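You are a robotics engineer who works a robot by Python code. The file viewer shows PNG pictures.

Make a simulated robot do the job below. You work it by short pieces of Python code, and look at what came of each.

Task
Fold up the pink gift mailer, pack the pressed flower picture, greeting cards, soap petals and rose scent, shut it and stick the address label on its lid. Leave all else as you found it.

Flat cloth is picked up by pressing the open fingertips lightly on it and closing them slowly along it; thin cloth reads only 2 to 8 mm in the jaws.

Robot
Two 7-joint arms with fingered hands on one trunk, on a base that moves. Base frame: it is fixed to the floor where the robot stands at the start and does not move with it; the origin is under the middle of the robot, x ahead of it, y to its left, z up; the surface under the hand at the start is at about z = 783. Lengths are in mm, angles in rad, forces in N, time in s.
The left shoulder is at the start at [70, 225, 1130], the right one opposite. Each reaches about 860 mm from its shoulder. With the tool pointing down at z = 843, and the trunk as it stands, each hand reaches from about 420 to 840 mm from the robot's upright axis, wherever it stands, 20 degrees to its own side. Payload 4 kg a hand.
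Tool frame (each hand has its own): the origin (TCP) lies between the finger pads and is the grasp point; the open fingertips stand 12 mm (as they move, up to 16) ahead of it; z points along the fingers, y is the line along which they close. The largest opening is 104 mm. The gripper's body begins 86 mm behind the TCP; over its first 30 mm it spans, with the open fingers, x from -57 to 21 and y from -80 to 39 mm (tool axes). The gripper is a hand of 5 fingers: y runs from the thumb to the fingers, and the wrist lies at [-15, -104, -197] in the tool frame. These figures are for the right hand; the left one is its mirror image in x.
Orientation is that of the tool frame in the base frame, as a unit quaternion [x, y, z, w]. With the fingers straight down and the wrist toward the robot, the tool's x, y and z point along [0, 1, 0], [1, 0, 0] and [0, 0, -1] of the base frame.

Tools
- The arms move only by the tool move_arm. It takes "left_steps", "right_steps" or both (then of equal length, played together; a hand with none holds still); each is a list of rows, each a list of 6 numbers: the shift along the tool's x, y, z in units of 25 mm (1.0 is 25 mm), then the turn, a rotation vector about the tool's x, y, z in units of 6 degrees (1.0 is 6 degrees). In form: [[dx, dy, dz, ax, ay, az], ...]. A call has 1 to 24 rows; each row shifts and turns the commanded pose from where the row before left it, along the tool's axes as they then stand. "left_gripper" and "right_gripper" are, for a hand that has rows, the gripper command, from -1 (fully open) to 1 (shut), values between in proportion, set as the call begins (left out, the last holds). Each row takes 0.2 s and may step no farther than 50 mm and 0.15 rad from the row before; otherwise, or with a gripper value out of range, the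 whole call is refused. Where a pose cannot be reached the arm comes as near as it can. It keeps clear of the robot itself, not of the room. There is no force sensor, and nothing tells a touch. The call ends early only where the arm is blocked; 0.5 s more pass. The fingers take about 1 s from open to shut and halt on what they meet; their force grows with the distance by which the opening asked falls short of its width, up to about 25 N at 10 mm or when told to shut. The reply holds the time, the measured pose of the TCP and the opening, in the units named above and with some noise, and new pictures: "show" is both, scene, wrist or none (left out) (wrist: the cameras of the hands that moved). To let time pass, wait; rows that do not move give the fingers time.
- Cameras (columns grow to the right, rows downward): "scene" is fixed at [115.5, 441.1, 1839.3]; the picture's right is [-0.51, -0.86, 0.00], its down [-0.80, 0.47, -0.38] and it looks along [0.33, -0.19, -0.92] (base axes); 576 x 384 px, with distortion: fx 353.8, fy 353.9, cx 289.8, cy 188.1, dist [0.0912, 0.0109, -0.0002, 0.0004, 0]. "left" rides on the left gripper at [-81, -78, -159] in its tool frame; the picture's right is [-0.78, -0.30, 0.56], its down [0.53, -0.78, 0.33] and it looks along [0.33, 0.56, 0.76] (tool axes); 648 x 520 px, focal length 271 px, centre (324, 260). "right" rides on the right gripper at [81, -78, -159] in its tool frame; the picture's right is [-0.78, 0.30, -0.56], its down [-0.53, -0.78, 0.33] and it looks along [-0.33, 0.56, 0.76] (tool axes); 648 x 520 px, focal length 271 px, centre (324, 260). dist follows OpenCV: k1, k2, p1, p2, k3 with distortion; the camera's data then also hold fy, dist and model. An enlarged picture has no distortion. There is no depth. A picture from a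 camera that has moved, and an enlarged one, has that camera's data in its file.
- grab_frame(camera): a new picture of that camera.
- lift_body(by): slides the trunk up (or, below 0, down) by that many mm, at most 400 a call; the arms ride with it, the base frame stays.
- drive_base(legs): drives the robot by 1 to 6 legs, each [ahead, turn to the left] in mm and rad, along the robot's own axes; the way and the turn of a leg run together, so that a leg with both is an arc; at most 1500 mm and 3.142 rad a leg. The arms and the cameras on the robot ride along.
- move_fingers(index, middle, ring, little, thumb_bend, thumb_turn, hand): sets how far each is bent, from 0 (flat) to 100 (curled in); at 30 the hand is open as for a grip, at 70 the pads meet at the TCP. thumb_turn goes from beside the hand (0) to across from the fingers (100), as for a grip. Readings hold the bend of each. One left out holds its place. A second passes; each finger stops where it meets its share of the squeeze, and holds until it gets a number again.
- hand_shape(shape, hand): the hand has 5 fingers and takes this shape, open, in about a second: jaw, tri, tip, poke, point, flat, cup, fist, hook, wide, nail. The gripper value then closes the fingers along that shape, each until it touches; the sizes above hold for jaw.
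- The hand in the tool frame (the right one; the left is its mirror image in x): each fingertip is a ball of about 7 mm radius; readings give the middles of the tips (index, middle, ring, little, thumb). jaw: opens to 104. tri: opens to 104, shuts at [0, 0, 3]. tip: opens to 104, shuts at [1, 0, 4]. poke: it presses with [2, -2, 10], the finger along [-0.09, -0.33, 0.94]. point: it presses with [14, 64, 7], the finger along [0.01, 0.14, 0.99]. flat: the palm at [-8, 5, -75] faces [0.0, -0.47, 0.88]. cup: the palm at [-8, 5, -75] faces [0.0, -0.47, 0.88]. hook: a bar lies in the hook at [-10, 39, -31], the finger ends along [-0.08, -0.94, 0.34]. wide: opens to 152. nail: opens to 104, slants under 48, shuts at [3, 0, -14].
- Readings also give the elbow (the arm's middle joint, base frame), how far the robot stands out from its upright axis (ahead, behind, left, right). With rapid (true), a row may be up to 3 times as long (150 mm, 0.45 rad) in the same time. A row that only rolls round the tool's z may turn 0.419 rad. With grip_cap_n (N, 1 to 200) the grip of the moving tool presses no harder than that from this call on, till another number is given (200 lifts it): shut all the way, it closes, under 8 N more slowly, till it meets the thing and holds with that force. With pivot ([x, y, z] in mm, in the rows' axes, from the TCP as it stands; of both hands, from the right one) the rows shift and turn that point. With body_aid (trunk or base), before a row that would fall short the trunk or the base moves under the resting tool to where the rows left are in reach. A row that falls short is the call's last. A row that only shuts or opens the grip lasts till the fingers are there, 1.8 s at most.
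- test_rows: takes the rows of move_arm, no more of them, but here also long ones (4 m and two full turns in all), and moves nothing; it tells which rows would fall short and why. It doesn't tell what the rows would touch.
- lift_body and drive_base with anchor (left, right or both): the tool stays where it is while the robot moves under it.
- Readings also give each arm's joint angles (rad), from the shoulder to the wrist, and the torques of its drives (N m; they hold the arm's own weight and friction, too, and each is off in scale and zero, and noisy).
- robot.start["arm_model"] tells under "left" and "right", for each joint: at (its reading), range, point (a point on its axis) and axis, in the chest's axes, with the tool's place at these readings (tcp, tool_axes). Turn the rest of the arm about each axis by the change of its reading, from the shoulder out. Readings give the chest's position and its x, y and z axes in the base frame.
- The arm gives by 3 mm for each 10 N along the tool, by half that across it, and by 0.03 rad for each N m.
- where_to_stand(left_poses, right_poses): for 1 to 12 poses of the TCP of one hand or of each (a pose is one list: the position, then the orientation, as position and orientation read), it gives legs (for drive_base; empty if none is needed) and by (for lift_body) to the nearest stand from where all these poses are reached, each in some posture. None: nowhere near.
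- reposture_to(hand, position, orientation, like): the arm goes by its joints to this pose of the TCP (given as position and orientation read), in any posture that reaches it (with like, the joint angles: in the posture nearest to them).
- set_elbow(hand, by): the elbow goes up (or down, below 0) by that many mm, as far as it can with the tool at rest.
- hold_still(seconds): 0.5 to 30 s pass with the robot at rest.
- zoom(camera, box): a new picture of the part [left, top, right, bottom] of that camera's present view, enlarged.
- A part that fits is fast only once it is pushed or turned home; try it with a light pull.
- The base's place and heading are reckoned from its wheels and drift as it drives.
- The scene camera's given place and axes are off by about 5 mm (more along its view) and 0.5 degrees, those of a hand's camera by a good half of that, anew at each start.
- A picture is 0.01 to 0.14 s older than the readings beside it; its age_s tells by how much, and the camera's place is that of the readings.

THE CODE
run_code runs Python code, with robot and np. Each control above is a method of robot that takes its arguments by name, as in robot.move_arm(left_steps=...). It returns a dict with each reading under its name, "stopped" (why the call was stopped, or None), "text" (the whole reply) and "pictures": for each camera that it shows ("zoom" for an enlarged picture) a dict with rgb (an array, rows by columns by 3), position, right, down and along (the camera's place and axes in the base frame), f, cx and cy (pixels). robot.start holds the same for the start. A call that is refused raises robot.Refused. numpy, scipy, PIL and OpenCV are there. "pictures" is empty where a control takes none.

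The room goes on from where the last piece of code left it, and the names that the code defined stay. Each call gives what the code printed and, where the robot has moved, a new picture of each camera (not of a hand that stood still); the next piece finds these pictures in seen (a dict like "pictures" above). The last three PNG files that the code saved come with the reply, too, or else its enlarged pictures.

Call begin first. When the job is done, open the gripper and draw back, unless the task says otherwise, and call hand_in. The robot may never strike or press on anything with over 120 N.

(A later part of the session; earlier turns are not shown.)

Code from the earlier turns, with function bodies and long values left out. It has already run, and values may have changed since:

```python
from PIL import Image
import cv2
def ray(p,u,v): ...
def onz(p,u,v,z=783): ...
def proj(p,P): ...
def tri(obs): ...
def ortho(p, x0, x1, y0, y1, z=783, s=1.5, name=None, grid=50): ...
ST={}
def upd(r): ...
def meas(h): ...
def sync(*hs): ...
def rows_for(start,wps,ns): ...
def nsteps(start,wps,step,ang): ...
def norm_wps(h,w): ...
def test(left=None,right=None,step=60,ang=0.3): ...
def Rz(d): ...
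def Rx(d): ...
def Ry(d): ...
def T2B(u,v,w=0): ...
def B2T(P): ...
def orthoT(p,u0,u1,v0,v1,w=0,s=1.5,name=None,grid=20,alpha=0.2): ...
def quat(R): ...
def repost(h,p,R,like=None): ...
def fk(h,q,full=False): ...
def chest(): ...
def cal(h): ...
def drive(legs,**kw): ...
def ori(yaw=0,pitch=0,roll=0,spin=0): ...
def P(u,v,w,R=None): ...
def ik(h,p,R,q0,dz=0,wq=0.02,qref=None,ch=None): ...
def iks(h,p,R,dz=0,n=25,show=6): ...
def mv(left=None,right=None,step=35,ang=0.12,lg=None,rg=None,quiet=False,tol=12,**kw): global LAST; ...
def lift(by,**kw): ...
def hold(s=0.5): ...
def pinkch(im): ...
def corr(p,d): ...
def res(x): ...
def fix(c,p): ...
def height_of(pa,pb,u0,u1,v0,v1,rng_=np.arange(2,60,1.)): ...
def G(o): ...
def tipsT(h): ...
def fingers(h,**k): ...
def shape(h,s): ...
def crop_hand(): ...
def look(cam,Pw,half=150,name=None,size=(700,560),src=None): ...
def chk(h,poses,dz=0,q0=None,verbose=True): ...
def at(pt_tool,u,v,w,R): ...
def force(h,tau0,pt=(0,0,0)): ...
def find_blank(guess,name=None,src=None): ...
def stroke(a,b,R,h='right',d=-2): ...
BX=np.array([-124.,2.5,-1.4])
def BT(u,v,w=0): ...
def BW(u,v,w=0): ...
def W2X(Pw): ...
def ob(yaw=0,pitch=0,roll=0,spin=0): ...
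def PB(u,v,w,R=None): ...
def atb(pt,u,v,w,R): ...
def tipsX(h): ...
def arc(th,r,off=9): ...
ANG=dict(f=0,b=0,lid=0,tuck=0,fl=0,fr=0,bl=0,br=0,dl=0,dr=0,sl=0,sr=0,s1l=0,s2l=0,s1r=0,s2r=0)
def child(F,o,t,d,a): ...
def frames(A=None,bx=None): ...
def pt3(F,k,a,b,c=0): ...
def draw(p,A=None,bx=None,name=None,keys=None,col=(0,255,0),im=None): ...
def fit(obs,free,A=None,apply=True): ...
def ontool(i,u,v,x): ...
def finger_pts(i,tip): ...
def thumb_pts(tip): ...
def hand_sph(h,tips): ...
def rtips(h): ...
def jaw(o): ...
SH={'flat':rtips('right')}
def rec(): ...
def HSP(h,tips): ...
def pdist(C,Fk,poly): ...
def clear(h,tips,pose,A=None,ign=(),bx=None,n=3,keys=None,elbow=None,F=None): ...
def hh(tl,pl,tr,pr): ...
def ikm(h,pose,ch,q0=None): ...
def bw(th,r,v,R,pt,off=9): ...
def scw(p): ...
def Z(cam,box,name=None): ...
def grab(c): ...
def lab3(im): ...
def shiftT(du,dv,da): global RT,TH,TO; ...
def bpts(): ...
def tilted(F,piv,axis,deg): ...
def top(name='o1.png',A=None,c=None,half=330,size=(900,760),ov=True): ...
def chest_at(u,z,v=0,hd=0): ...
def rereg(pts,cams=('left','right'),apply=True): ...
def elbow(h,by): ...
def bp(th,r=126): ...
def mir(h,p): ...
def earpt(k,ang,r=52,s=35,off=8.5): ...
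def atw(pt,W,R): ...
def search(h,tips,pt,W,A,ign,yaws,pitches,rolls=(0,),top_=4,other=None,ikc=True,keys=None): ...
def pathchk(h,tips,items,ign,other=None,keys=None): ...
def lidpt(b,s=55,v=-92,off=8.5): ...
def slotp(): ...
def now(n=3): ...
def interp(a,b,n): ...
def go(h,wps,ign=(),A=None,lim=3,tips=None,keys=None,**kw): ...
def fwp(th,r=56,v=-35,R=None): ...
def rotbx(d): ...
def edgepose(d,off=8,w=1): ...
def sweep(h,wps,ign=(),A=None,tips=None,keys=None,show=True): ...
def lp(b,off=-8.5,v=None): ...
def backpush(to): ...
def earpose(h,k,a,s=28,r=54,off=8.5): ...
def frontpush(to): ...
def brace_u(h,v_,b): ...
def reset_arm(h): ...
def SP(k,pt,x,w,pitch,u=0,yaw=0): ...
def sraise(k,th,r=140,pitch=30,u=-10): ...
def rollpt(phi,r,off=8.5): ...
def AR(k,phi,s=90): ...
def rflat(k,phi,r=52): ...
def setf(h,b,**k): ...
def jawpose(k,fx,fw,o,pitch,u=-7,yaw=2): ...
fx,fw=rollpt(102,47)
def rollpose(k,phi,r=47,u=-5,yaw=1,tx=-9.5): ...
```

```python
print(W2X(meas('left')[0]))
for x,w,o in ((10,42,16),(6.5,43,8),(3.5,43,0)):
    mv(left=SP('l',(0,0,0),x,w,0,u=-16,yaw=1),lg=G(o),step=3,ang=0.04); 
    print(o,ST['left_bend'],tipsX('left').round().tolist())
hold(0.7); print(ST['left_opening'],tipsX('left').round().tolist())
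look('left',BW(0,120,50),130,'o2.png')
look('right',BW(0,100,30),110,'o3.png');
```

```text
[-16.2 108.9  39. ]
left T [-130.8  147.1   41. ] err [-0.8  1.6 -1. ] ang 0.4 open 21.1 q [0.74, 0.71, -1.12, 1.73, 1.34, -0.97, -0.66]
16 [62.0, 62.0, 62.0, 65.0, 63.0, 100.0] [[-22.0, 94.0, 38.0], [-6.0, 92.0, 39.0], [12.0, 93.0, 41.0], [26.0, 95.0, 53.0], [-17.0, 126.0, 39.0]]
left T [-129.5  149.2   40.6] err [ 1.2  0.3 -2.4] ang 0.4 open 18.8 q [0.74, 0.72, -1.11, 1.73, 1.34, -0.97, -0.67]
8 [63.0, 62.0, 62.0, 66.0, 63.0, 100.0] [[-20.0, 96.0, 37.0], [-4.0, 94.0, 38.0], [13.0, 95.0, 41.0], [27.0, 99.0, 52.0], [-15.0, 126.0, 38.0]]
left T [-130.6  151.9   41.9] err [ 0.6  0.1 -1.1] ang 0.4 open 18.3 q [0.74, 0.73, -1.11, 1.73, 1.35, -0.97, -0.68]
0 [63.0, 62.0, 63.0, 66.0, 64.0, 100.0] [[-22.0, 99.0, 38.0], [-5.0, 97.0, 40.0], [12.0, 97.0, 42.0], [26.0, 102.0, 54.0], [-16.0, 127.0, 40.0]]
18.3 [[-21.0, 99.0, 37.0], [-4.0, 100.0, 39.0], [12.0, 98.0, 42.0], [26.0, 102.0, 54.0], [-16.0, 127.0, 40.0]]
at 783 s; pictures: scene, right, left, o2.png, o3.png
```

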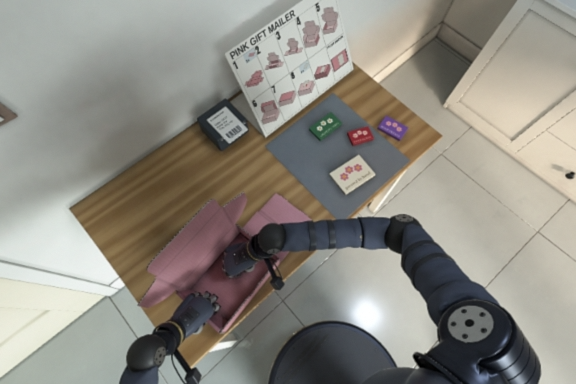

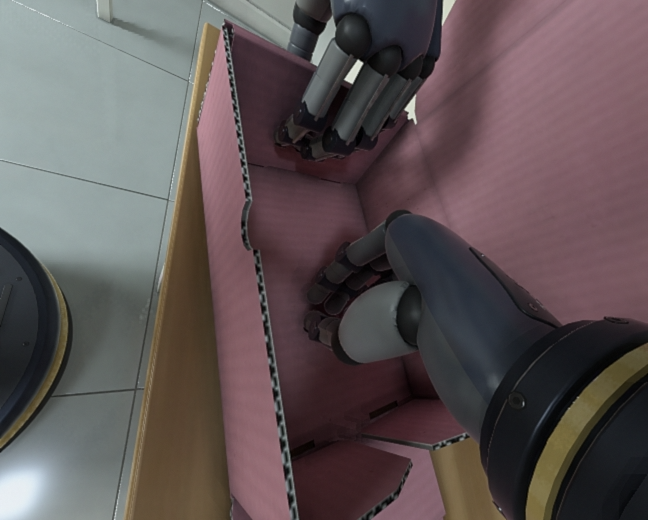

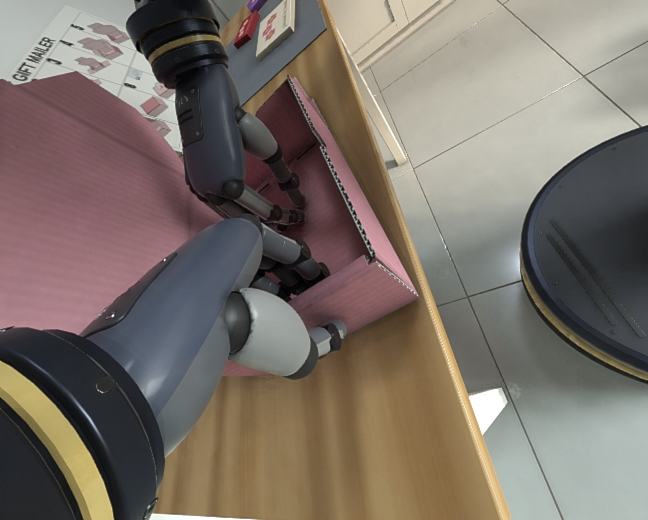

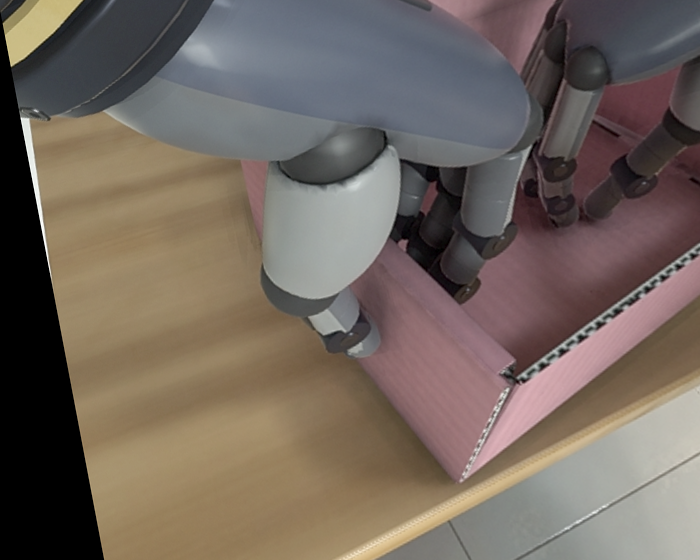

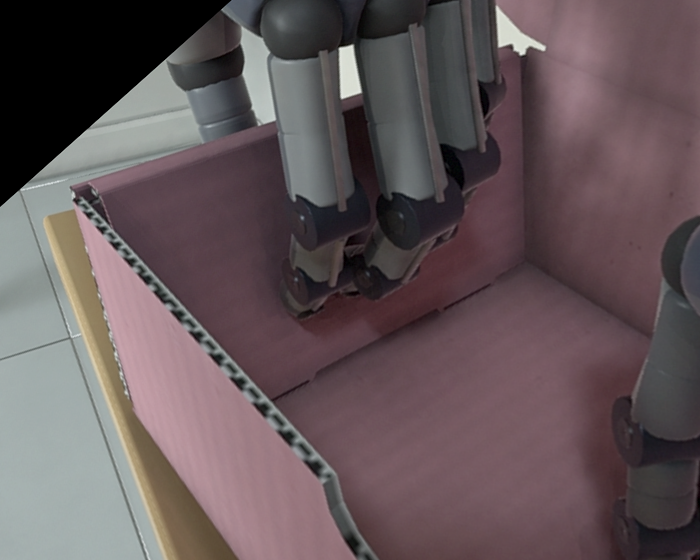

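```python
v=look('right',BW(0,105,3),70,'o3.png',size=(900,600))
for px in [(100,500)]: pass
ANG.update(AR('l',172))
Image.fromarray(cv2.addWeighted(draw(v,keys=['base','s2l','b','f']),.5,v['rgb'],.5,0)).save('o1.png')
print(ST['left_joint torques'],ST['right_joint torques'],W2X(meas('right')[0]),tipsX('right').round())
```

```text
[13.66, 5.28, 7.21, 2.97, 0.18, -0.06, 0.17] [8.57, 4.92, 1.71, 1.47, -0.47, -0.25, -0.32] [ -3.4 -28.1  15.2] [[ -3. -16.  11.]
 [ 11. -26.  11.]
 [ 27. -35.  16.]
 [ 39. -44.  27.]
 [-10. -36.  12.]]
at 783 s; pictures: o3.png, o1.png
```

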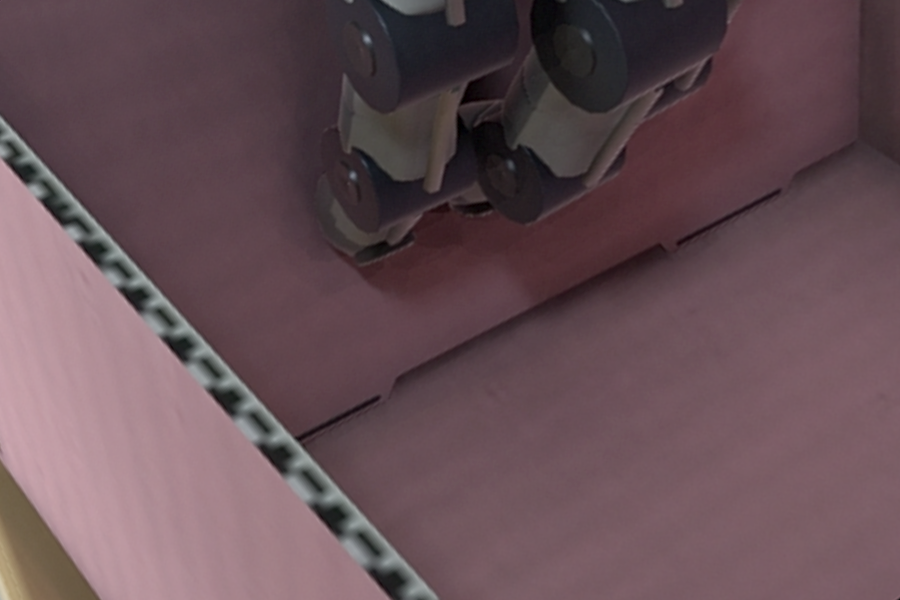

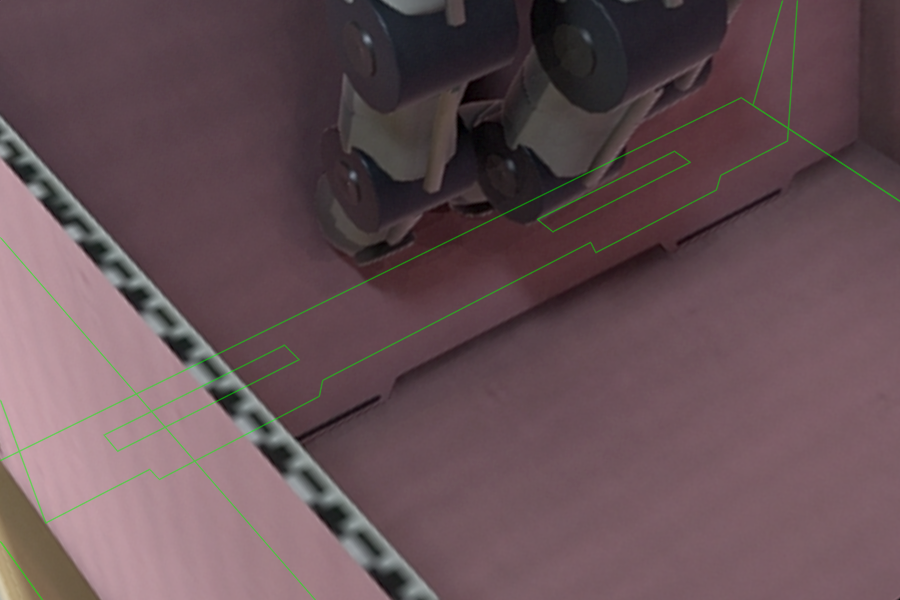

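```python
mv(left=SP('l',(0,0,0),7,42,0,u=-14,yaw=1),lg=G(27),step=4,ang=0.04); hold(0.5)
print(ST['left_opening'],tipsX('left').round().tolist())
mv(left=SP('l',(0,0,0),9.5,30,0,u=-12,yaw=1),lg=G(33),step=5,ang=0.04)
print(ST['left_opening'],tipsX('left').round().tolist())
mv(left=SP('l',(0,0,0),10.5,19,0,u=-10,yaw=1),step=5,ang=0.04)
print(ST['left_opening'],tipsX('left').round().tolist())
look('left',BW(0,120,50),130,'o2.png')
look('right',BW(0,100,30),110,'o3.png');
```

```text
left T [-128.   149.7   41.9] err [ 0.7  0.9 -0.1] ang 0.5 open 26.4 q [0.74, 0.72, -1.11, 1.72, 1.34, -0.98, -0.67]
27.6 [[-19.0, 93.0, 38.0], [-2.0, 93.0, 39.0], [14.0, 92.0, 42.0], [29.0, 94.0, 54.0], [-14.0, 129.0, 40.0]]
left T [-126.5  146.8   28.3] err [-0.3  0.1 -1.7] ang 0.3 open 32.7 q [0.73, 0.7, -1.12, 1.69, 1.34, -0.96, -0.69]
32.7 [[-18.0, 86.0, 25.0], [-1.0, 85.0, 25.0], [15.0, 86.0, 28.0], [30.0, 84.0, 41.0], [-14.0, 135.0, 25.0]]
left T [-123.9  147.    16.9] err [ 0.2  1.  -2.1] ang 0.3 open 32.7 q [0.72, 0.68, -1.12, 1.65, 1.34, -0.95, -0.72]
32.7 [[-15.0, 86.0, 13.0], [2.0, 85.0, 13.0], [18.0, 86.0, 17.0], [33.0, 84.0, 29.0], [-11.0, 134.0, 14.0]]
at 786 s; pictures: scene, left, o2.png, o3.png
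```

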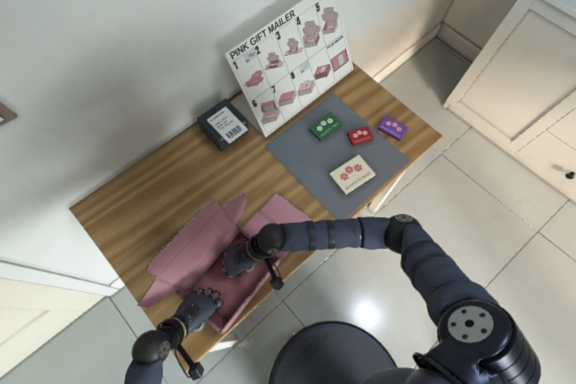

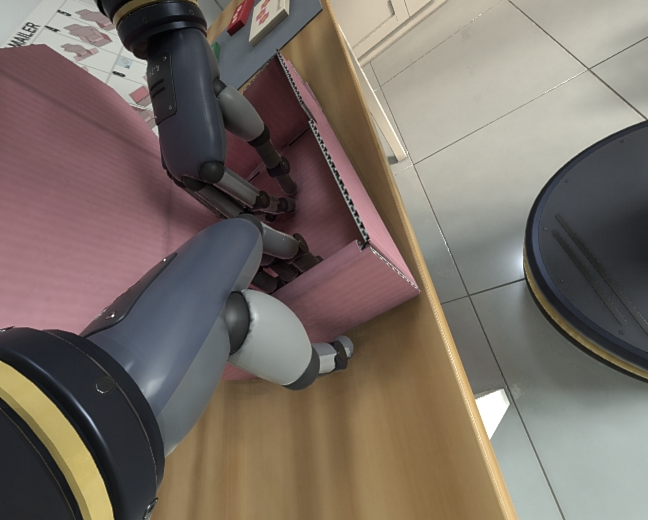

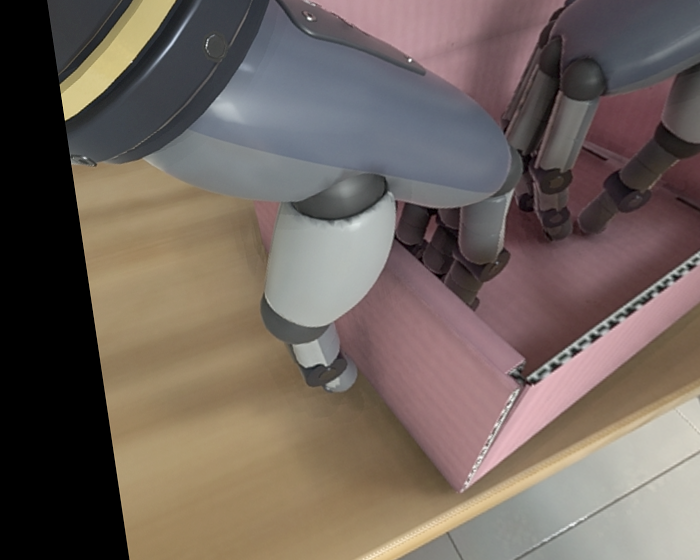

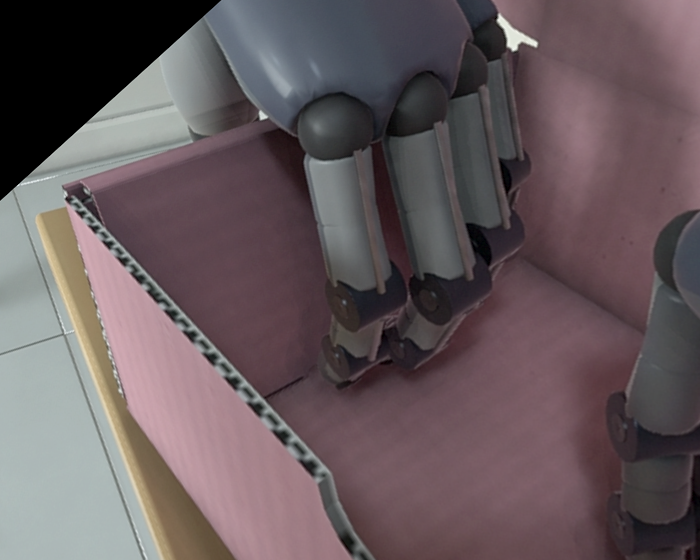

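```python
for x,w,o in ((7,20,18),(5,20,8),(3.5,20,0)):
    mv(left=SP('l',(0,0,0),x,w,0,u=-10,yaw=1),lg=G(o),step=3,ang=0.04,grip_cap_n=200); hold(0.5)
    print(o,ST['left_opening'],tipsX('left').round().tolist())
hold(0.7); print(ST['left_opening'],tipsX('left').round().tolist())
look('left',BW(0,120,50),130,'o2.png')
look('right',BW(0,100,30),110,'o3.png');
```

```text
left T [-124.2  149.    18.4] err [ 0.5 -0.4 -1.6] ang 0.4 open 24.9 q [0.72, 0.69, -1.12, 1.66, 1.34, -0.95, -0.72]
18 20.2 [[-14.0, 97.0, 16.0], [3.0, 96.0, 15.0], [21.0, 97.0, 20.0], [34.0, 98.0, 31.0], [-8.0, 129.0, 17.0]]
left T [-125.5  154.1   16.3] err [-0.5  2.7 -3.7] ang 0.4 open 15.4 q [0.71, 0.7, -1.12, 1.66, 1.35, -0.95, -0.73]
8 10.8 [[-16.0, 105.0, 16.0], [1.0, 105.0, 16.0], [17.0, 104.0, 19.0], [33.0, 104.0, 32.0], [-10.0, 125.0, 17.0]]
left T [-125.7  154.1   18.4] err [-0.4  1.2 -1.6] ang 0.5 open 10.2 q [0.71, 0.7, -1.12, 1.66, 1.35, -0.94, -0.73]
0 9.9 [[-16.0, 105.0, 16.0], [0.0, 105.0, 16.0], [17.0, 105.0, 19.0], [33.0, 104.0, 31.0], [-10.0, 124.0, 18.0]]
9.5 [[-16.0, 105.0, 16.0], [1.0, 106.0, 16.0], [17.0, 105.0, 19.0], [33.0, 105.0, 31.0], [-10.0, 124.0, 18.0]]
at 791 s; pictures: scene, left, o2.png, o3.png
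```

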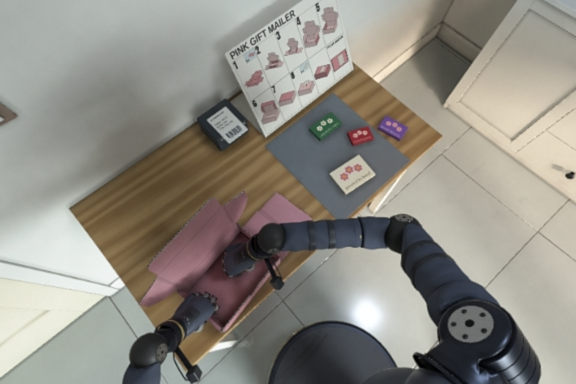

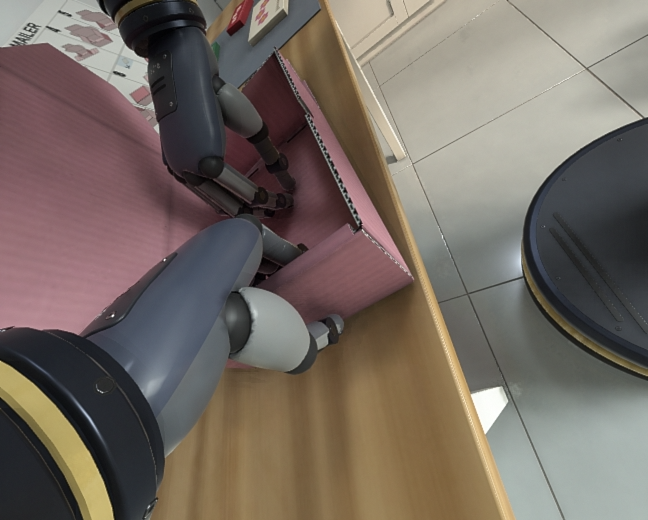

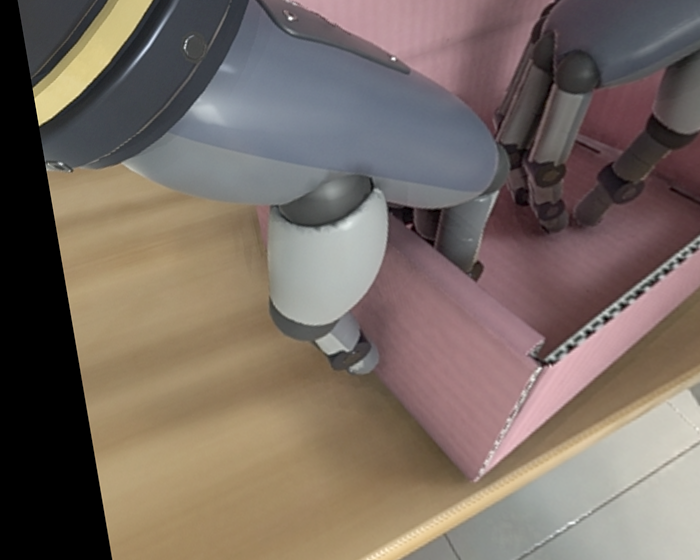

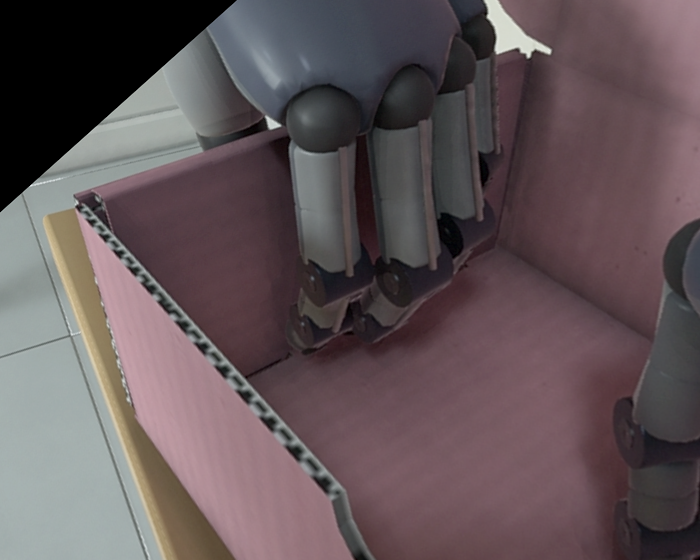

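```python
v=look('right',BW(0,110,3),70,'o3.png',size=(900,600))
v=look('left',BW(-70,115,50),60,'o2.png',size=(800,700))
top('o1.png',half=230);
```

```text
at 791 s; pictures: o3.png, o2.png, o1.png
```

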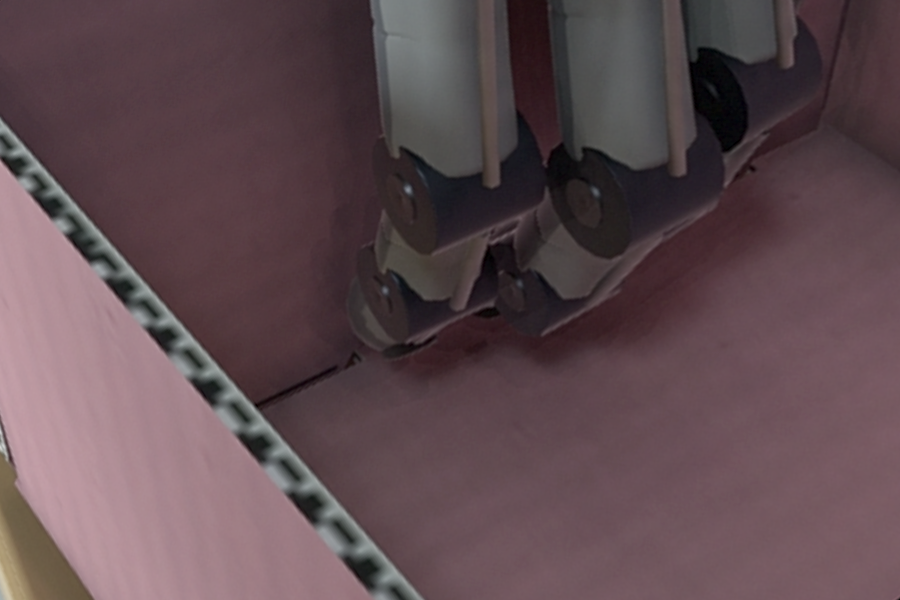

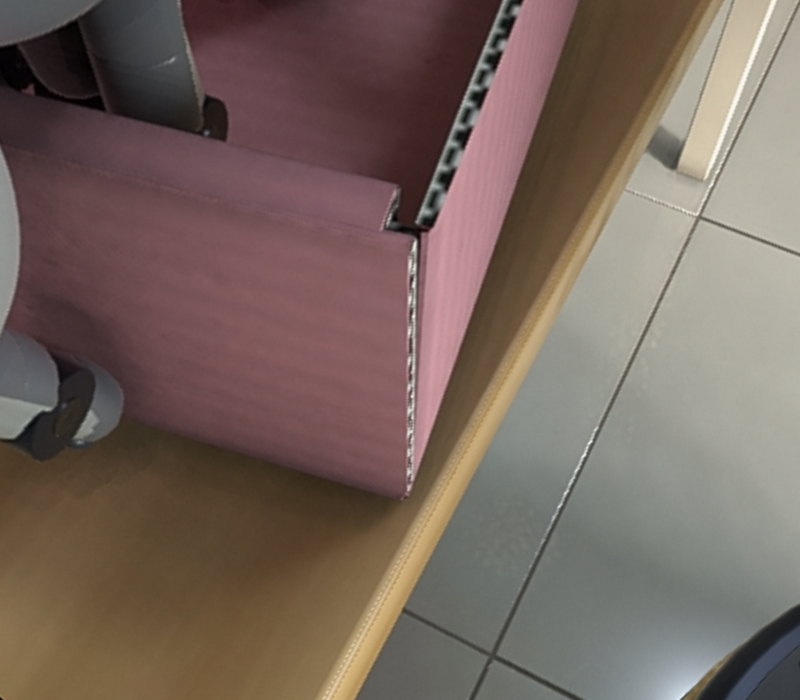

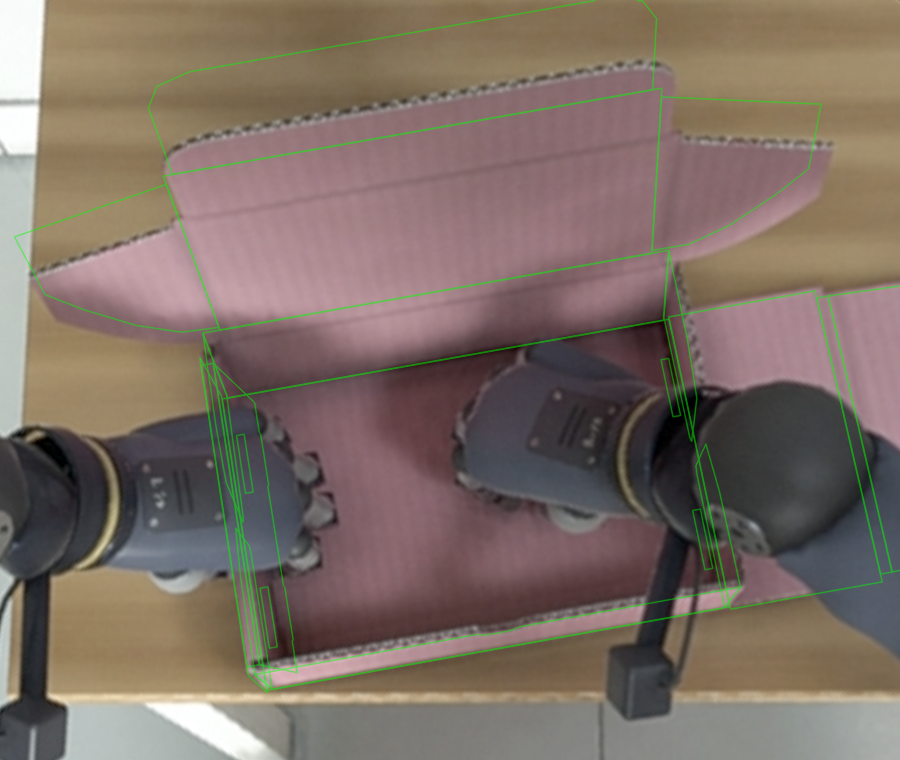

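```python
mv(left=SP('l',(0,0,0),4,21,0,u=-10,yaw=1),lg=G(34),step=3); hold(0.6)
v=look('right',BW(0,110,3),70,'o3.png',size=(900,600))
mv(left=[SP('l',(0,0,0),4,60,0,u=-10,yaw=1),SP('l',(0,0,0),0,125,0,u=-14,yaw=1)],step=15)
v=look('right',BW(0,110,3),70,'o1.png',size=(900,600))
look('right',BW(0,100,30),110,'o2.png');
```

```text
left T [-124.6  152.1   17.9] err [ 0.6 -0.3 -3.1] ang 0.3 open 15.6 q [0.72, 0.7, -1.12, 1.66, 1.35, -0.95, -0.73]
left T [-129.5  157.5  125.3] err [0.3 1.9 0.3] ang 0.4 open 33.9 q [0.86, 0.78, -1.06, 1.87, 1.42, -1.1, -0.55]
at 794 s; pictures: scene, left, o3.png, o1.png, o2.png
```

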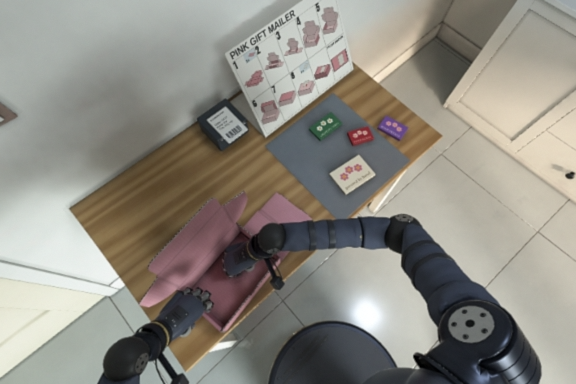

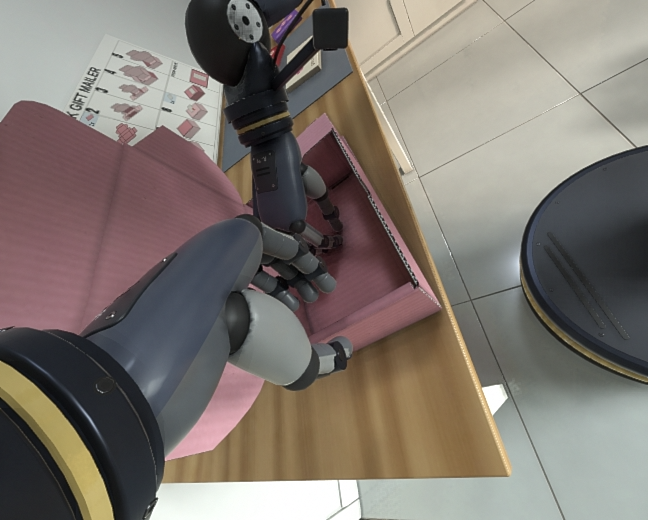

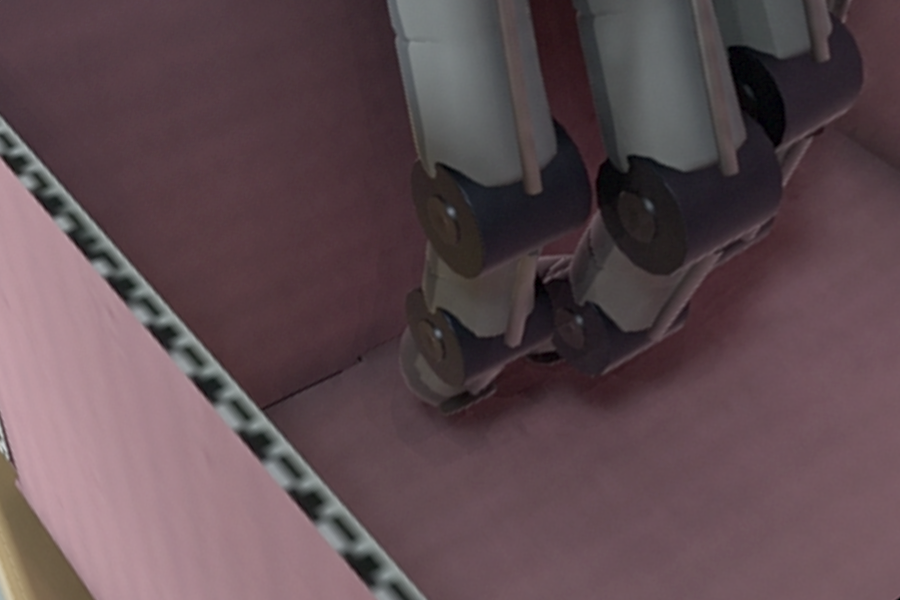

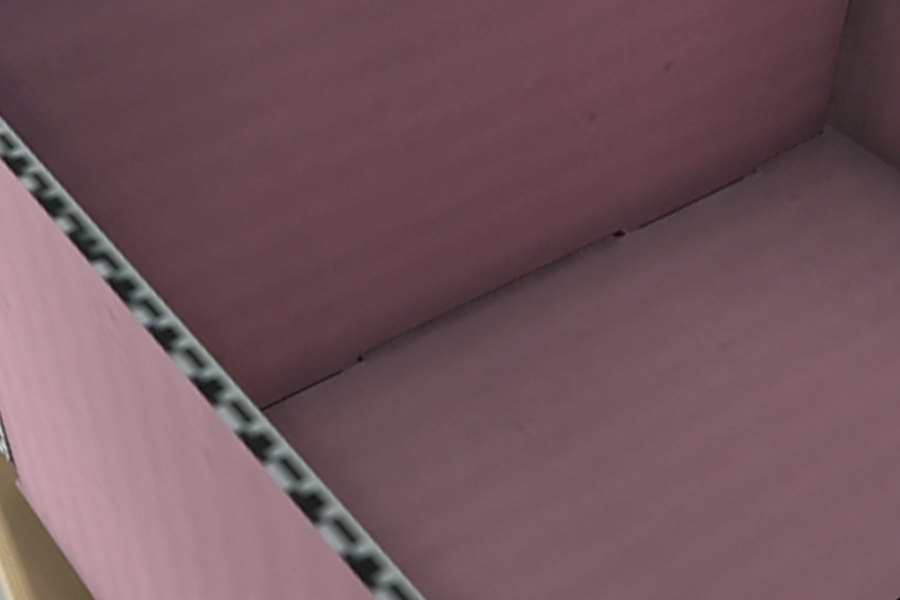

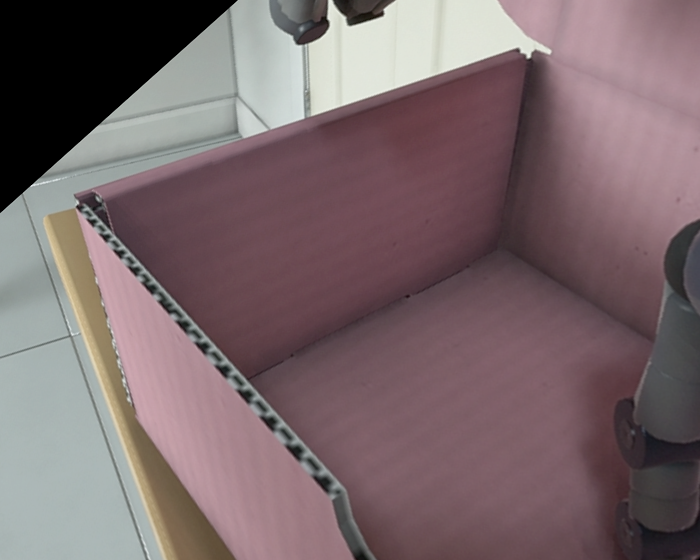

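```python
ANG.update(AR('l',180)); ANG['b']=88
go('left',[SP('l',(0,0,0),-70,150,0,u=-50,yaw=20)],lim=-5)
mv(right=[PB(-5,-30,30,ob(55,0)),PB(-20,-35,115,ob(50,0))],step=15)
go('right',[PB(-100,-60,135,ob(10,0))])
v=top('o1.png',half=260,ov=False); VT=v
top('o2.png',half=260);
```

```text
left [((40, 'index2', 's1l'), 0.34, 97)]
left T [-179.6  221.4  149.3] err [-2.2  3.  -0.7] ang 0.4 open 33.9 q [0.73, 1.1, -0.97, 2.18, 1.27, -0.98, -0.14]
right T [-108.9    1.7  116.8] err [ 0.1 -1.8  1.8] ang 0.5 open 6.7 q [0.7, 0.6, -0.93, 1.93, 0.93, -1.18, -0.0]
right [((35, 'thumb2', 'f'), 0.15, 143)]
right T [-185.   -36.2  138.5] err [-1.5 -1.2  3.5] ang 0.5 open 6.7 q [0.46, 0.61, -0.89, 2.37, 0.34, -1.6, 0.82]
at 799 s; pictures: scene, right, left, o1.png, o2.png
```

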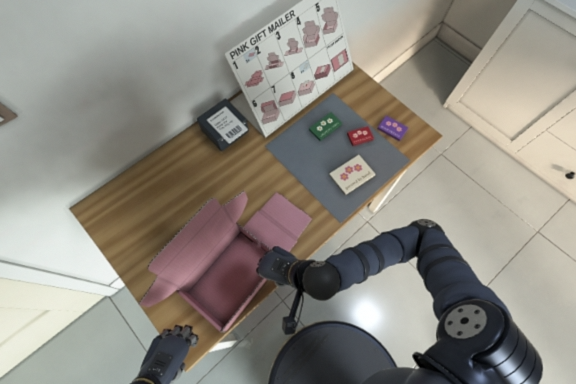

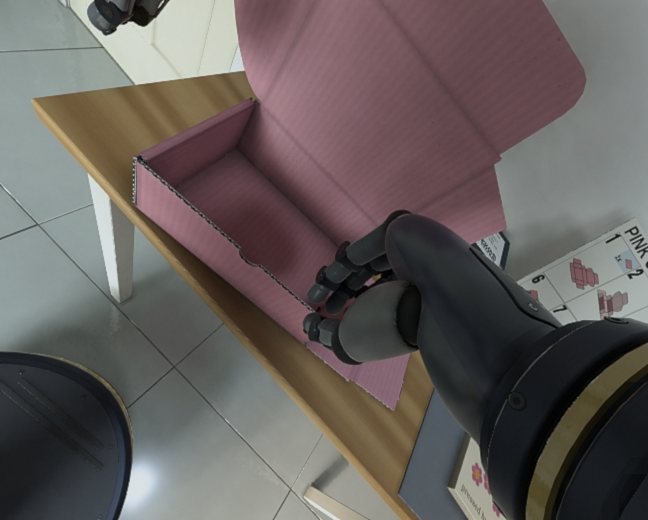

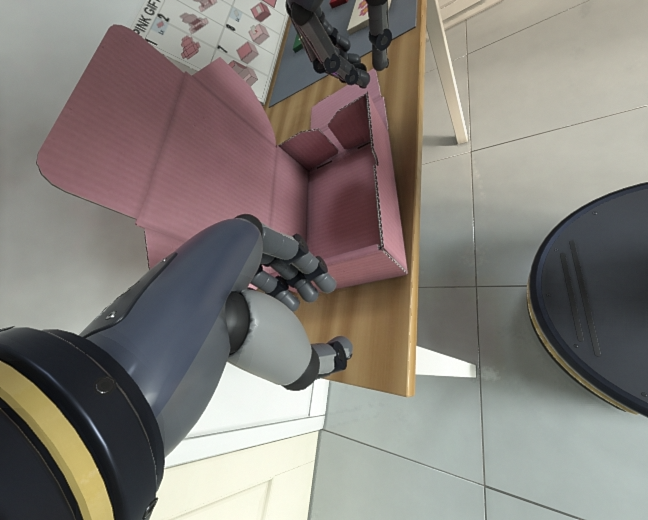

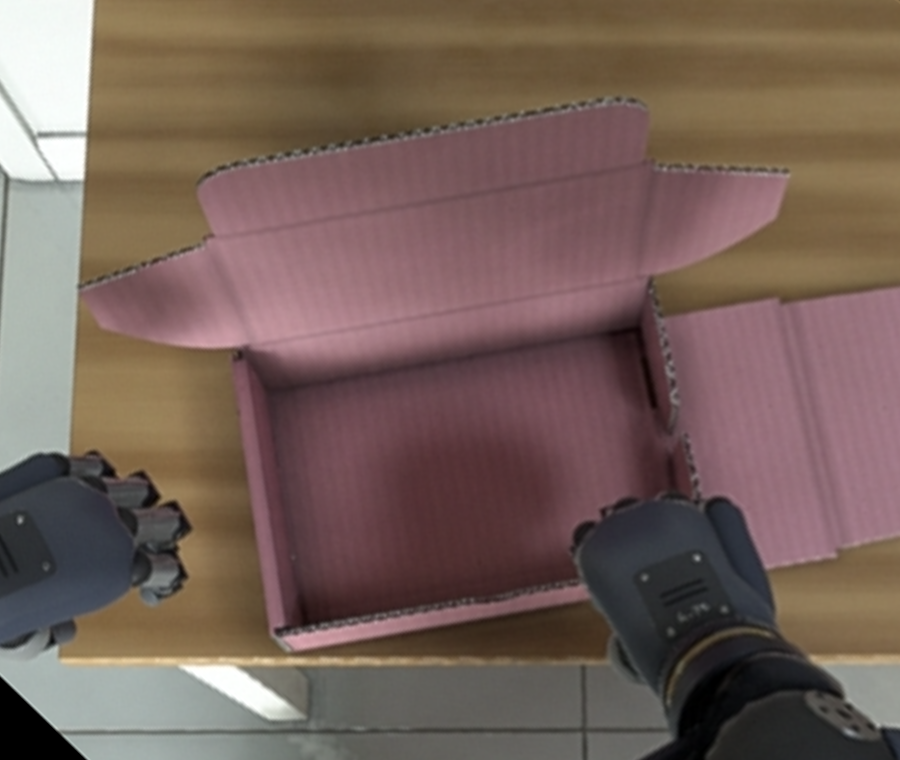

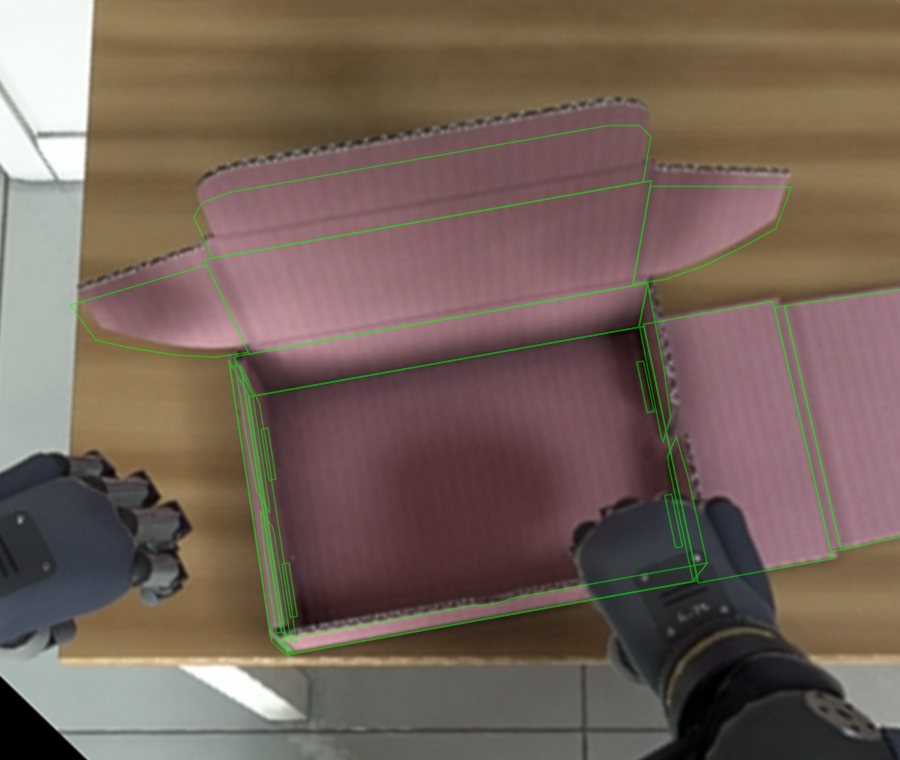

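```python
fit([(VT,291,650,'base',-76.7,118.5),(VT,778,298,'sr',78,78),(VT,836,559,'sr',78,-78),(VT,208,238,'lid',150,107),(VT,652,161,'lid',150,-107),(VT,80,287,'dl',70.5,122),(VT,789,171,'dr',70.5,122)],['U','V','Y','b','dl','dr'])
print(BX, ST['chest position'], B2T(ST['chest position']))
BX0=BX.copy()
def with_bx(bx,f):
    old=BX.copy(); BX[:]=bx
    try: return f()
    finally: BX[:]=old
for bx in ([-105,40,-25],[-110,60,-28],[-100,60,-32]):
    def f():
        print(bx)
        for u in (-50,-35,-20):
            po=sraise('r',0,u=u); print(u,B2T(po[0]).round(),clear('right',SH['flat'],po,ign=[('middle','s2r'),('index','s2r'),('ring','s2r')]),round(ikm('right',po,chest())[0],2))
        for th in (45,90):
            po=sraise('r',th); print(th,round(ikm('right',po,chest())[0],2))
        po=PB(-5,25,7.5,ob(-55,0)); print('holder',round(ikm('left',po,chest())[0],2),clear('left',jaw(6),po,ign=[('','base'),('','table')]))
        po=PB(-77,-45,45,ob(0,0)); print('pinch',round(ikm('right',po,chest())[0],2))
    with_bx(bx,f)
```

```text
{'U': -93.9, 'V': 38.9, 'Y': 9.7, 'b': 85.8, 'dl': 1.3, 'dr': 4.0} res [ 0.1  0.4 -0.4  1.7 -0.1 -1.7 -0.3 -0.5  1.5 -0.1 -5.5  0.7  4.7 -0.8]
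[-93.9  38.9   9.7] [-195.4, 382.1, 1232.1] [-588.5   35.8  451.9]
[-105, 40, -25]
-50 [-314. -236.  -77.] [(15, 'little2', 's2r'), (42, 'little2', 'table'), (49, 'middle2', 's1r')] 0.9
-35 [-300. -243.  -77.] [(15, 'little2', 's2r'), (28, 'little2', 'table'), (49, 'middle2', 's1r')] 0.95
-20 [-286. -249.  -77.] [(14, 'little2', 's2r'), (15, 'little2', 'table'), (49, 'middle2', 's1r')] 0.98
45 0.6
90 0.39
holder 0.72 [(30, 'little0', 'b'), (30, 'little0', 'lid'), (35, 'palm', 's1l')]
pinch 0.27
[-110, 60, -28]
-50 [-333. -205.  -77.] [(15, 'little2', 's2r'), (49, 'middle2', 's1r'), (55, 'middle2', 'sr')] 0.74
-35 [-320. -212.  -77.] [(15, 'little2', 's2r'), (47, 'little2', 'table'), (49, 'middle2', 's1r')] 0.79
-20 [-306. -219.  -77.] [(14, 'little2', 's2r'), (34, 'little2', 'table'), (49, 'middle2', 's1r')] 0.84
45 0.5
90 0.31
holder 0.76 [(30, 'little0', 'b'), (30, 'little0', 'lid'), (35, 'palm', 's1l')]
pinch 0.21
[-100, 60, -32]
-50 [-341. -189.  -77.] [(15, 'little2', 's2r'), (49, 'middle2', 's1r'), (55, 'middle2', 'sr')] 0.58
-35 [-328. -197.  -77.] [(15, 'little2', 's2r'), (49, 'middle2', 's1r'), (55, 'middle2', 'sr')] 0.63
-20 [-315. -205.  -77.] [(14, 'little2', 's2r'), (42, 'ring2', 'table'), (49, 'middle2', 's1r')] 0.69
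45 0.41
90 0.27
holder 0.71 [(30, 'little0', 'b'), (30, 'little0', 'lid'), (35, 'palm', 's1l')]
pinch 0.18
at 799 s; pictures: none, as the robot has not moved
```

```python
shape('right','tri')
go('right',[PB(-77,-45,115,ob(0,0))],rg=G(40),lim=0)
print(ST['right_fingertips'])
go('right',[PB(-77,-45,45,ob(0,0))],ign=[('','base'),('','table')],lim=-3,step=15)
print(tipsX('right').round())
look('left',BW(-77,-45,50),110,'o1.png');
```

```text
right [((58, 'middle2', 'f'), 0.27, 143)]
right T [-162.6  -19.5  116.9] err [-0.5 -1.   1.9] ang 0.3 open 47.9 q [0.46, 0.48, -0.93, 2.24, 0.18, -1.67, 0.93]
[[8.4, 28.2, 3.5], [-8.8, 29.0, 4.0], [-24.1, -8.2, -54.7], [-36.9, -7.8, -62.7], [-0.8, -32.6, 1.9]]
right [((-3, 'ring1', 'f'), 0.31, 133)]
right T [-162.5  -20.1   47.7] err [-0.3 -1.7  2.7] ang 0.4 open 39.9 q [0.38, 0.52, -1.0, 2.11, 0.07, -1.46, 0.97]
[[ -51.  -38.   44.]
 [ -51.  -56.   45.]
 [ -84.  -71.  103.]
 [ -85.  -84.  110.]
 [-106.  -46.   45.]]
at 802 s; pictures: scene, right, o1.png
```

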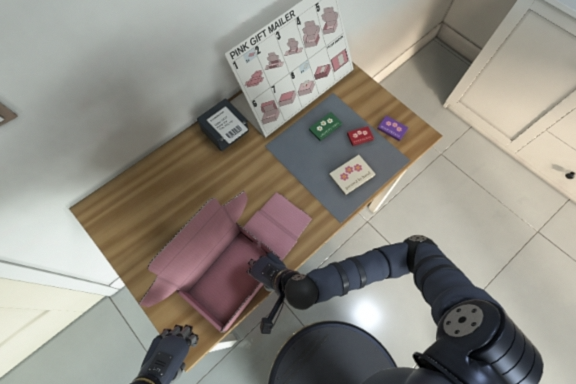

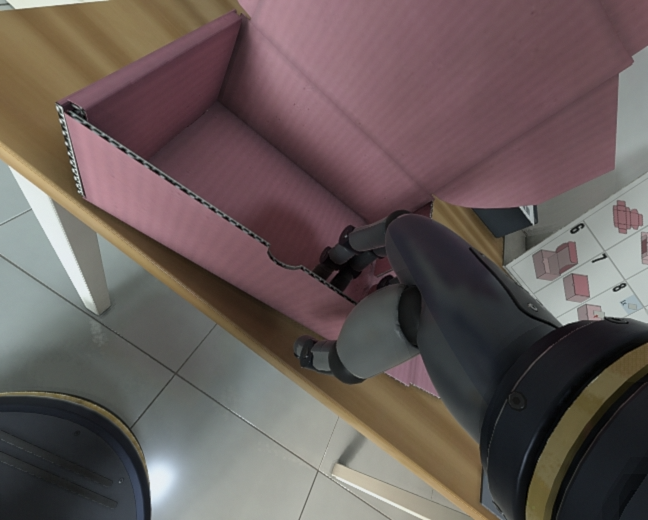

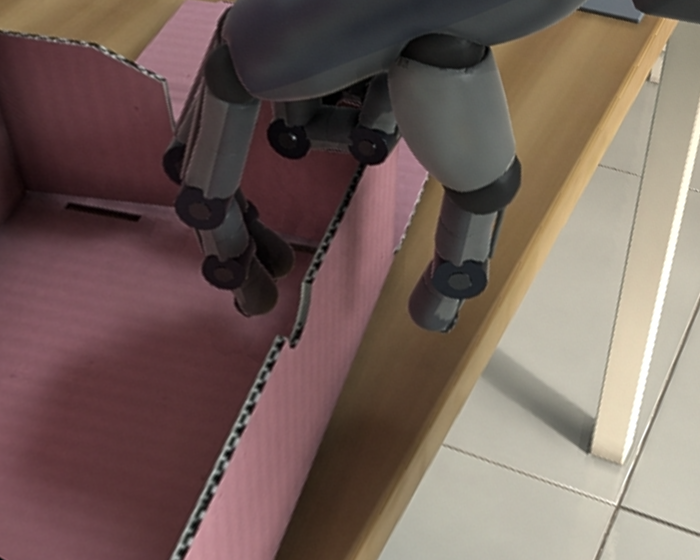

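```python
mv(right=PB(-76,-45,51,ob(0,0)))
mv(right=PB(-76,-45,51,ob(0,0)),rg=1,grip_cap_n=20); hold(0.8); print(ST['right_opening'])
def boxmove(h,bx1,loc,R0,n=4,**k):
    bx0=BX.copy(); w=[]
    for t in np.linspace(0,1,n+1)[1:]:
        w.append(with_bx(bx0+(np.array(bx1)-bx0)*t,lambda: PB(*loc,ob(*R0))))
    mv(**{h:w},**k); BX[:]=bx1
boxmove('right',[-98,40,-10],(-76,-45,51),(0,0),step=8,ang=0.04)
top('o1.png',half=300);
```

```text
right T [-160.7  -19.4   50.4] err [ 0.5 -1.2 -0.6] ang 0.3 open 40.0 q [0.38, 0.52, -0.99, 2.12, 0.08, -1.48, 0.96]
right T [-160.3  -19.3   50.8] err [ 0.9 -1.  -0.2] ang 0.3 open 0.2 q [0.38, 0.52, -0.99, 2.12, 0.08, -1.48, 0.96]
0.2
right T [-181.1    7.2   51.1] err [-0.4 -1.7  0.1] ang 0.5 open 0.2 q [0.33, 0.31, -1.04, 2.08, -0.17, -1.77, 1.21]
at 809 s; pictures: scene, right, o1.png
```

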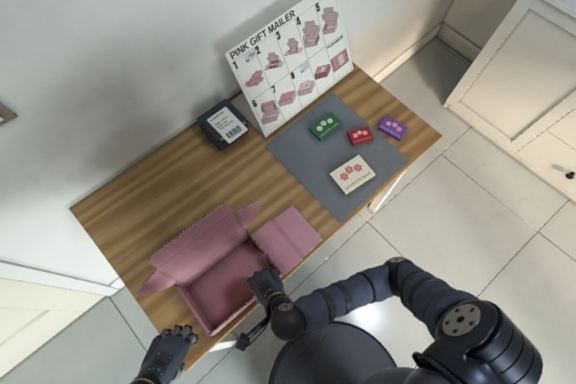

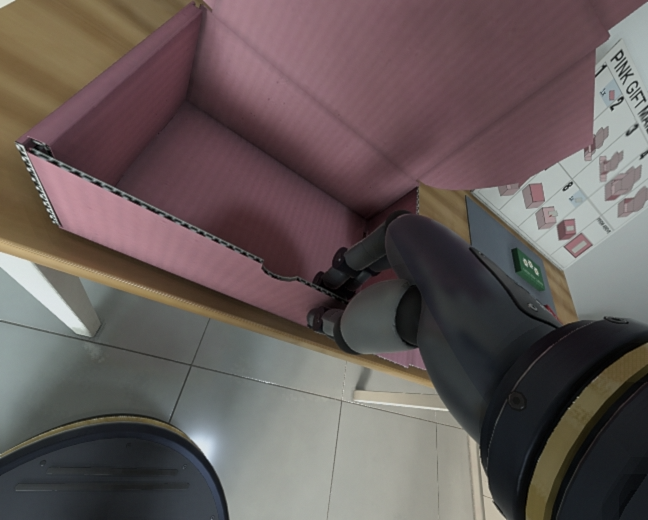

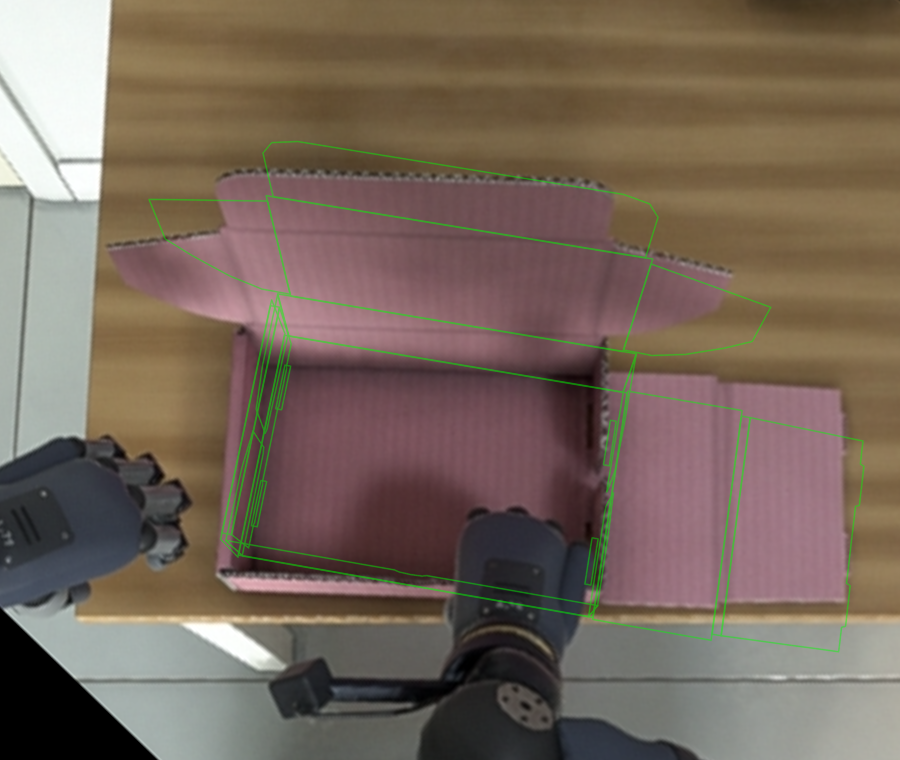

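```python
print([j['range'] for j in robot.start['arm_model']['right']['joints']] if 'joints' in robot.start['arm_model']['right'] else robot.start['arm_model']['right'].keys())
for y in (-20,-28,-34):
    for dz in (0,60,120):
        c,C=chest()
        po=P(-193,20,51,ori(y,0)); r=ik('right',*po,np.array(ST['right_joint angles']),ch=(c+[0,0,dz],C),qref=np.array(ST['right_joint angles']))
        print(y,dz,np.round(r[0],2),round(r[1],1),round(r[2],2))
```

```text
dict_keys(['at', 'range', 'point', 'axis', 'slides', 'tcp', 'tool_axes'])
-20 0 [ 0.3  0.2 -1.1  2.  -0.3 -1.9  1.3] 0.0 0.11
-20 60 [ 0.2  0.2 -1.1  1.9 -0.3 -1.7  1.4] 0.0 0.28
-20 120 [ 0.2  0.2 -1.1  1.7 -0.3 -1.6  1.5] 0.0 0.45
-28 0 [ 0.3  0.1 -1.   2.  -0.3 -2.   1.4] 0.0 0.04
-28 60 [ 0.2  0.2 -1.1  1.8 -0.4 -1.8  1.5] 0.0 0.21
-28 120 [ 0.2  0.2 -1.1  1.7 -0.4 -1.6  1.6] 0.0 0.37
-34 0 [ 0.2  0.1 -1.   1.9 -0.5 -2.   1.4] 3.2 0.02
-34 60 [ 0.2  0.1 -1.1  1.8 -0.4 -1.9  1.6] 0.0 0.15
-34 120 [ 0.2  0.1 -1.1  1.6 -0.4 -1.7  1.6] 0.0 0.32
at 809 s; pictures: none, as the robot has not moved
```

```python
lift(100,anchor='both')
mv(right=[P(-187,14,51,ori(-22,0)),P(-193,20,51,ori(-33,0))],step=8,ang=0.04)
BX[:]=[-105,30,-25]
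VT=top('o1.png',half=300);
```

```text
chest [-195.8, 383.3, 1331.0] None
right T [-192.6   20.8   51.3] err [0.4 0.8 0.3] ang 0.4 open 0.2 q [0.18, 0.13, -1.03, 1.71, -0.43, -1.72, 1.57]
at 813 s; pictures: scene, right, o1.png
```

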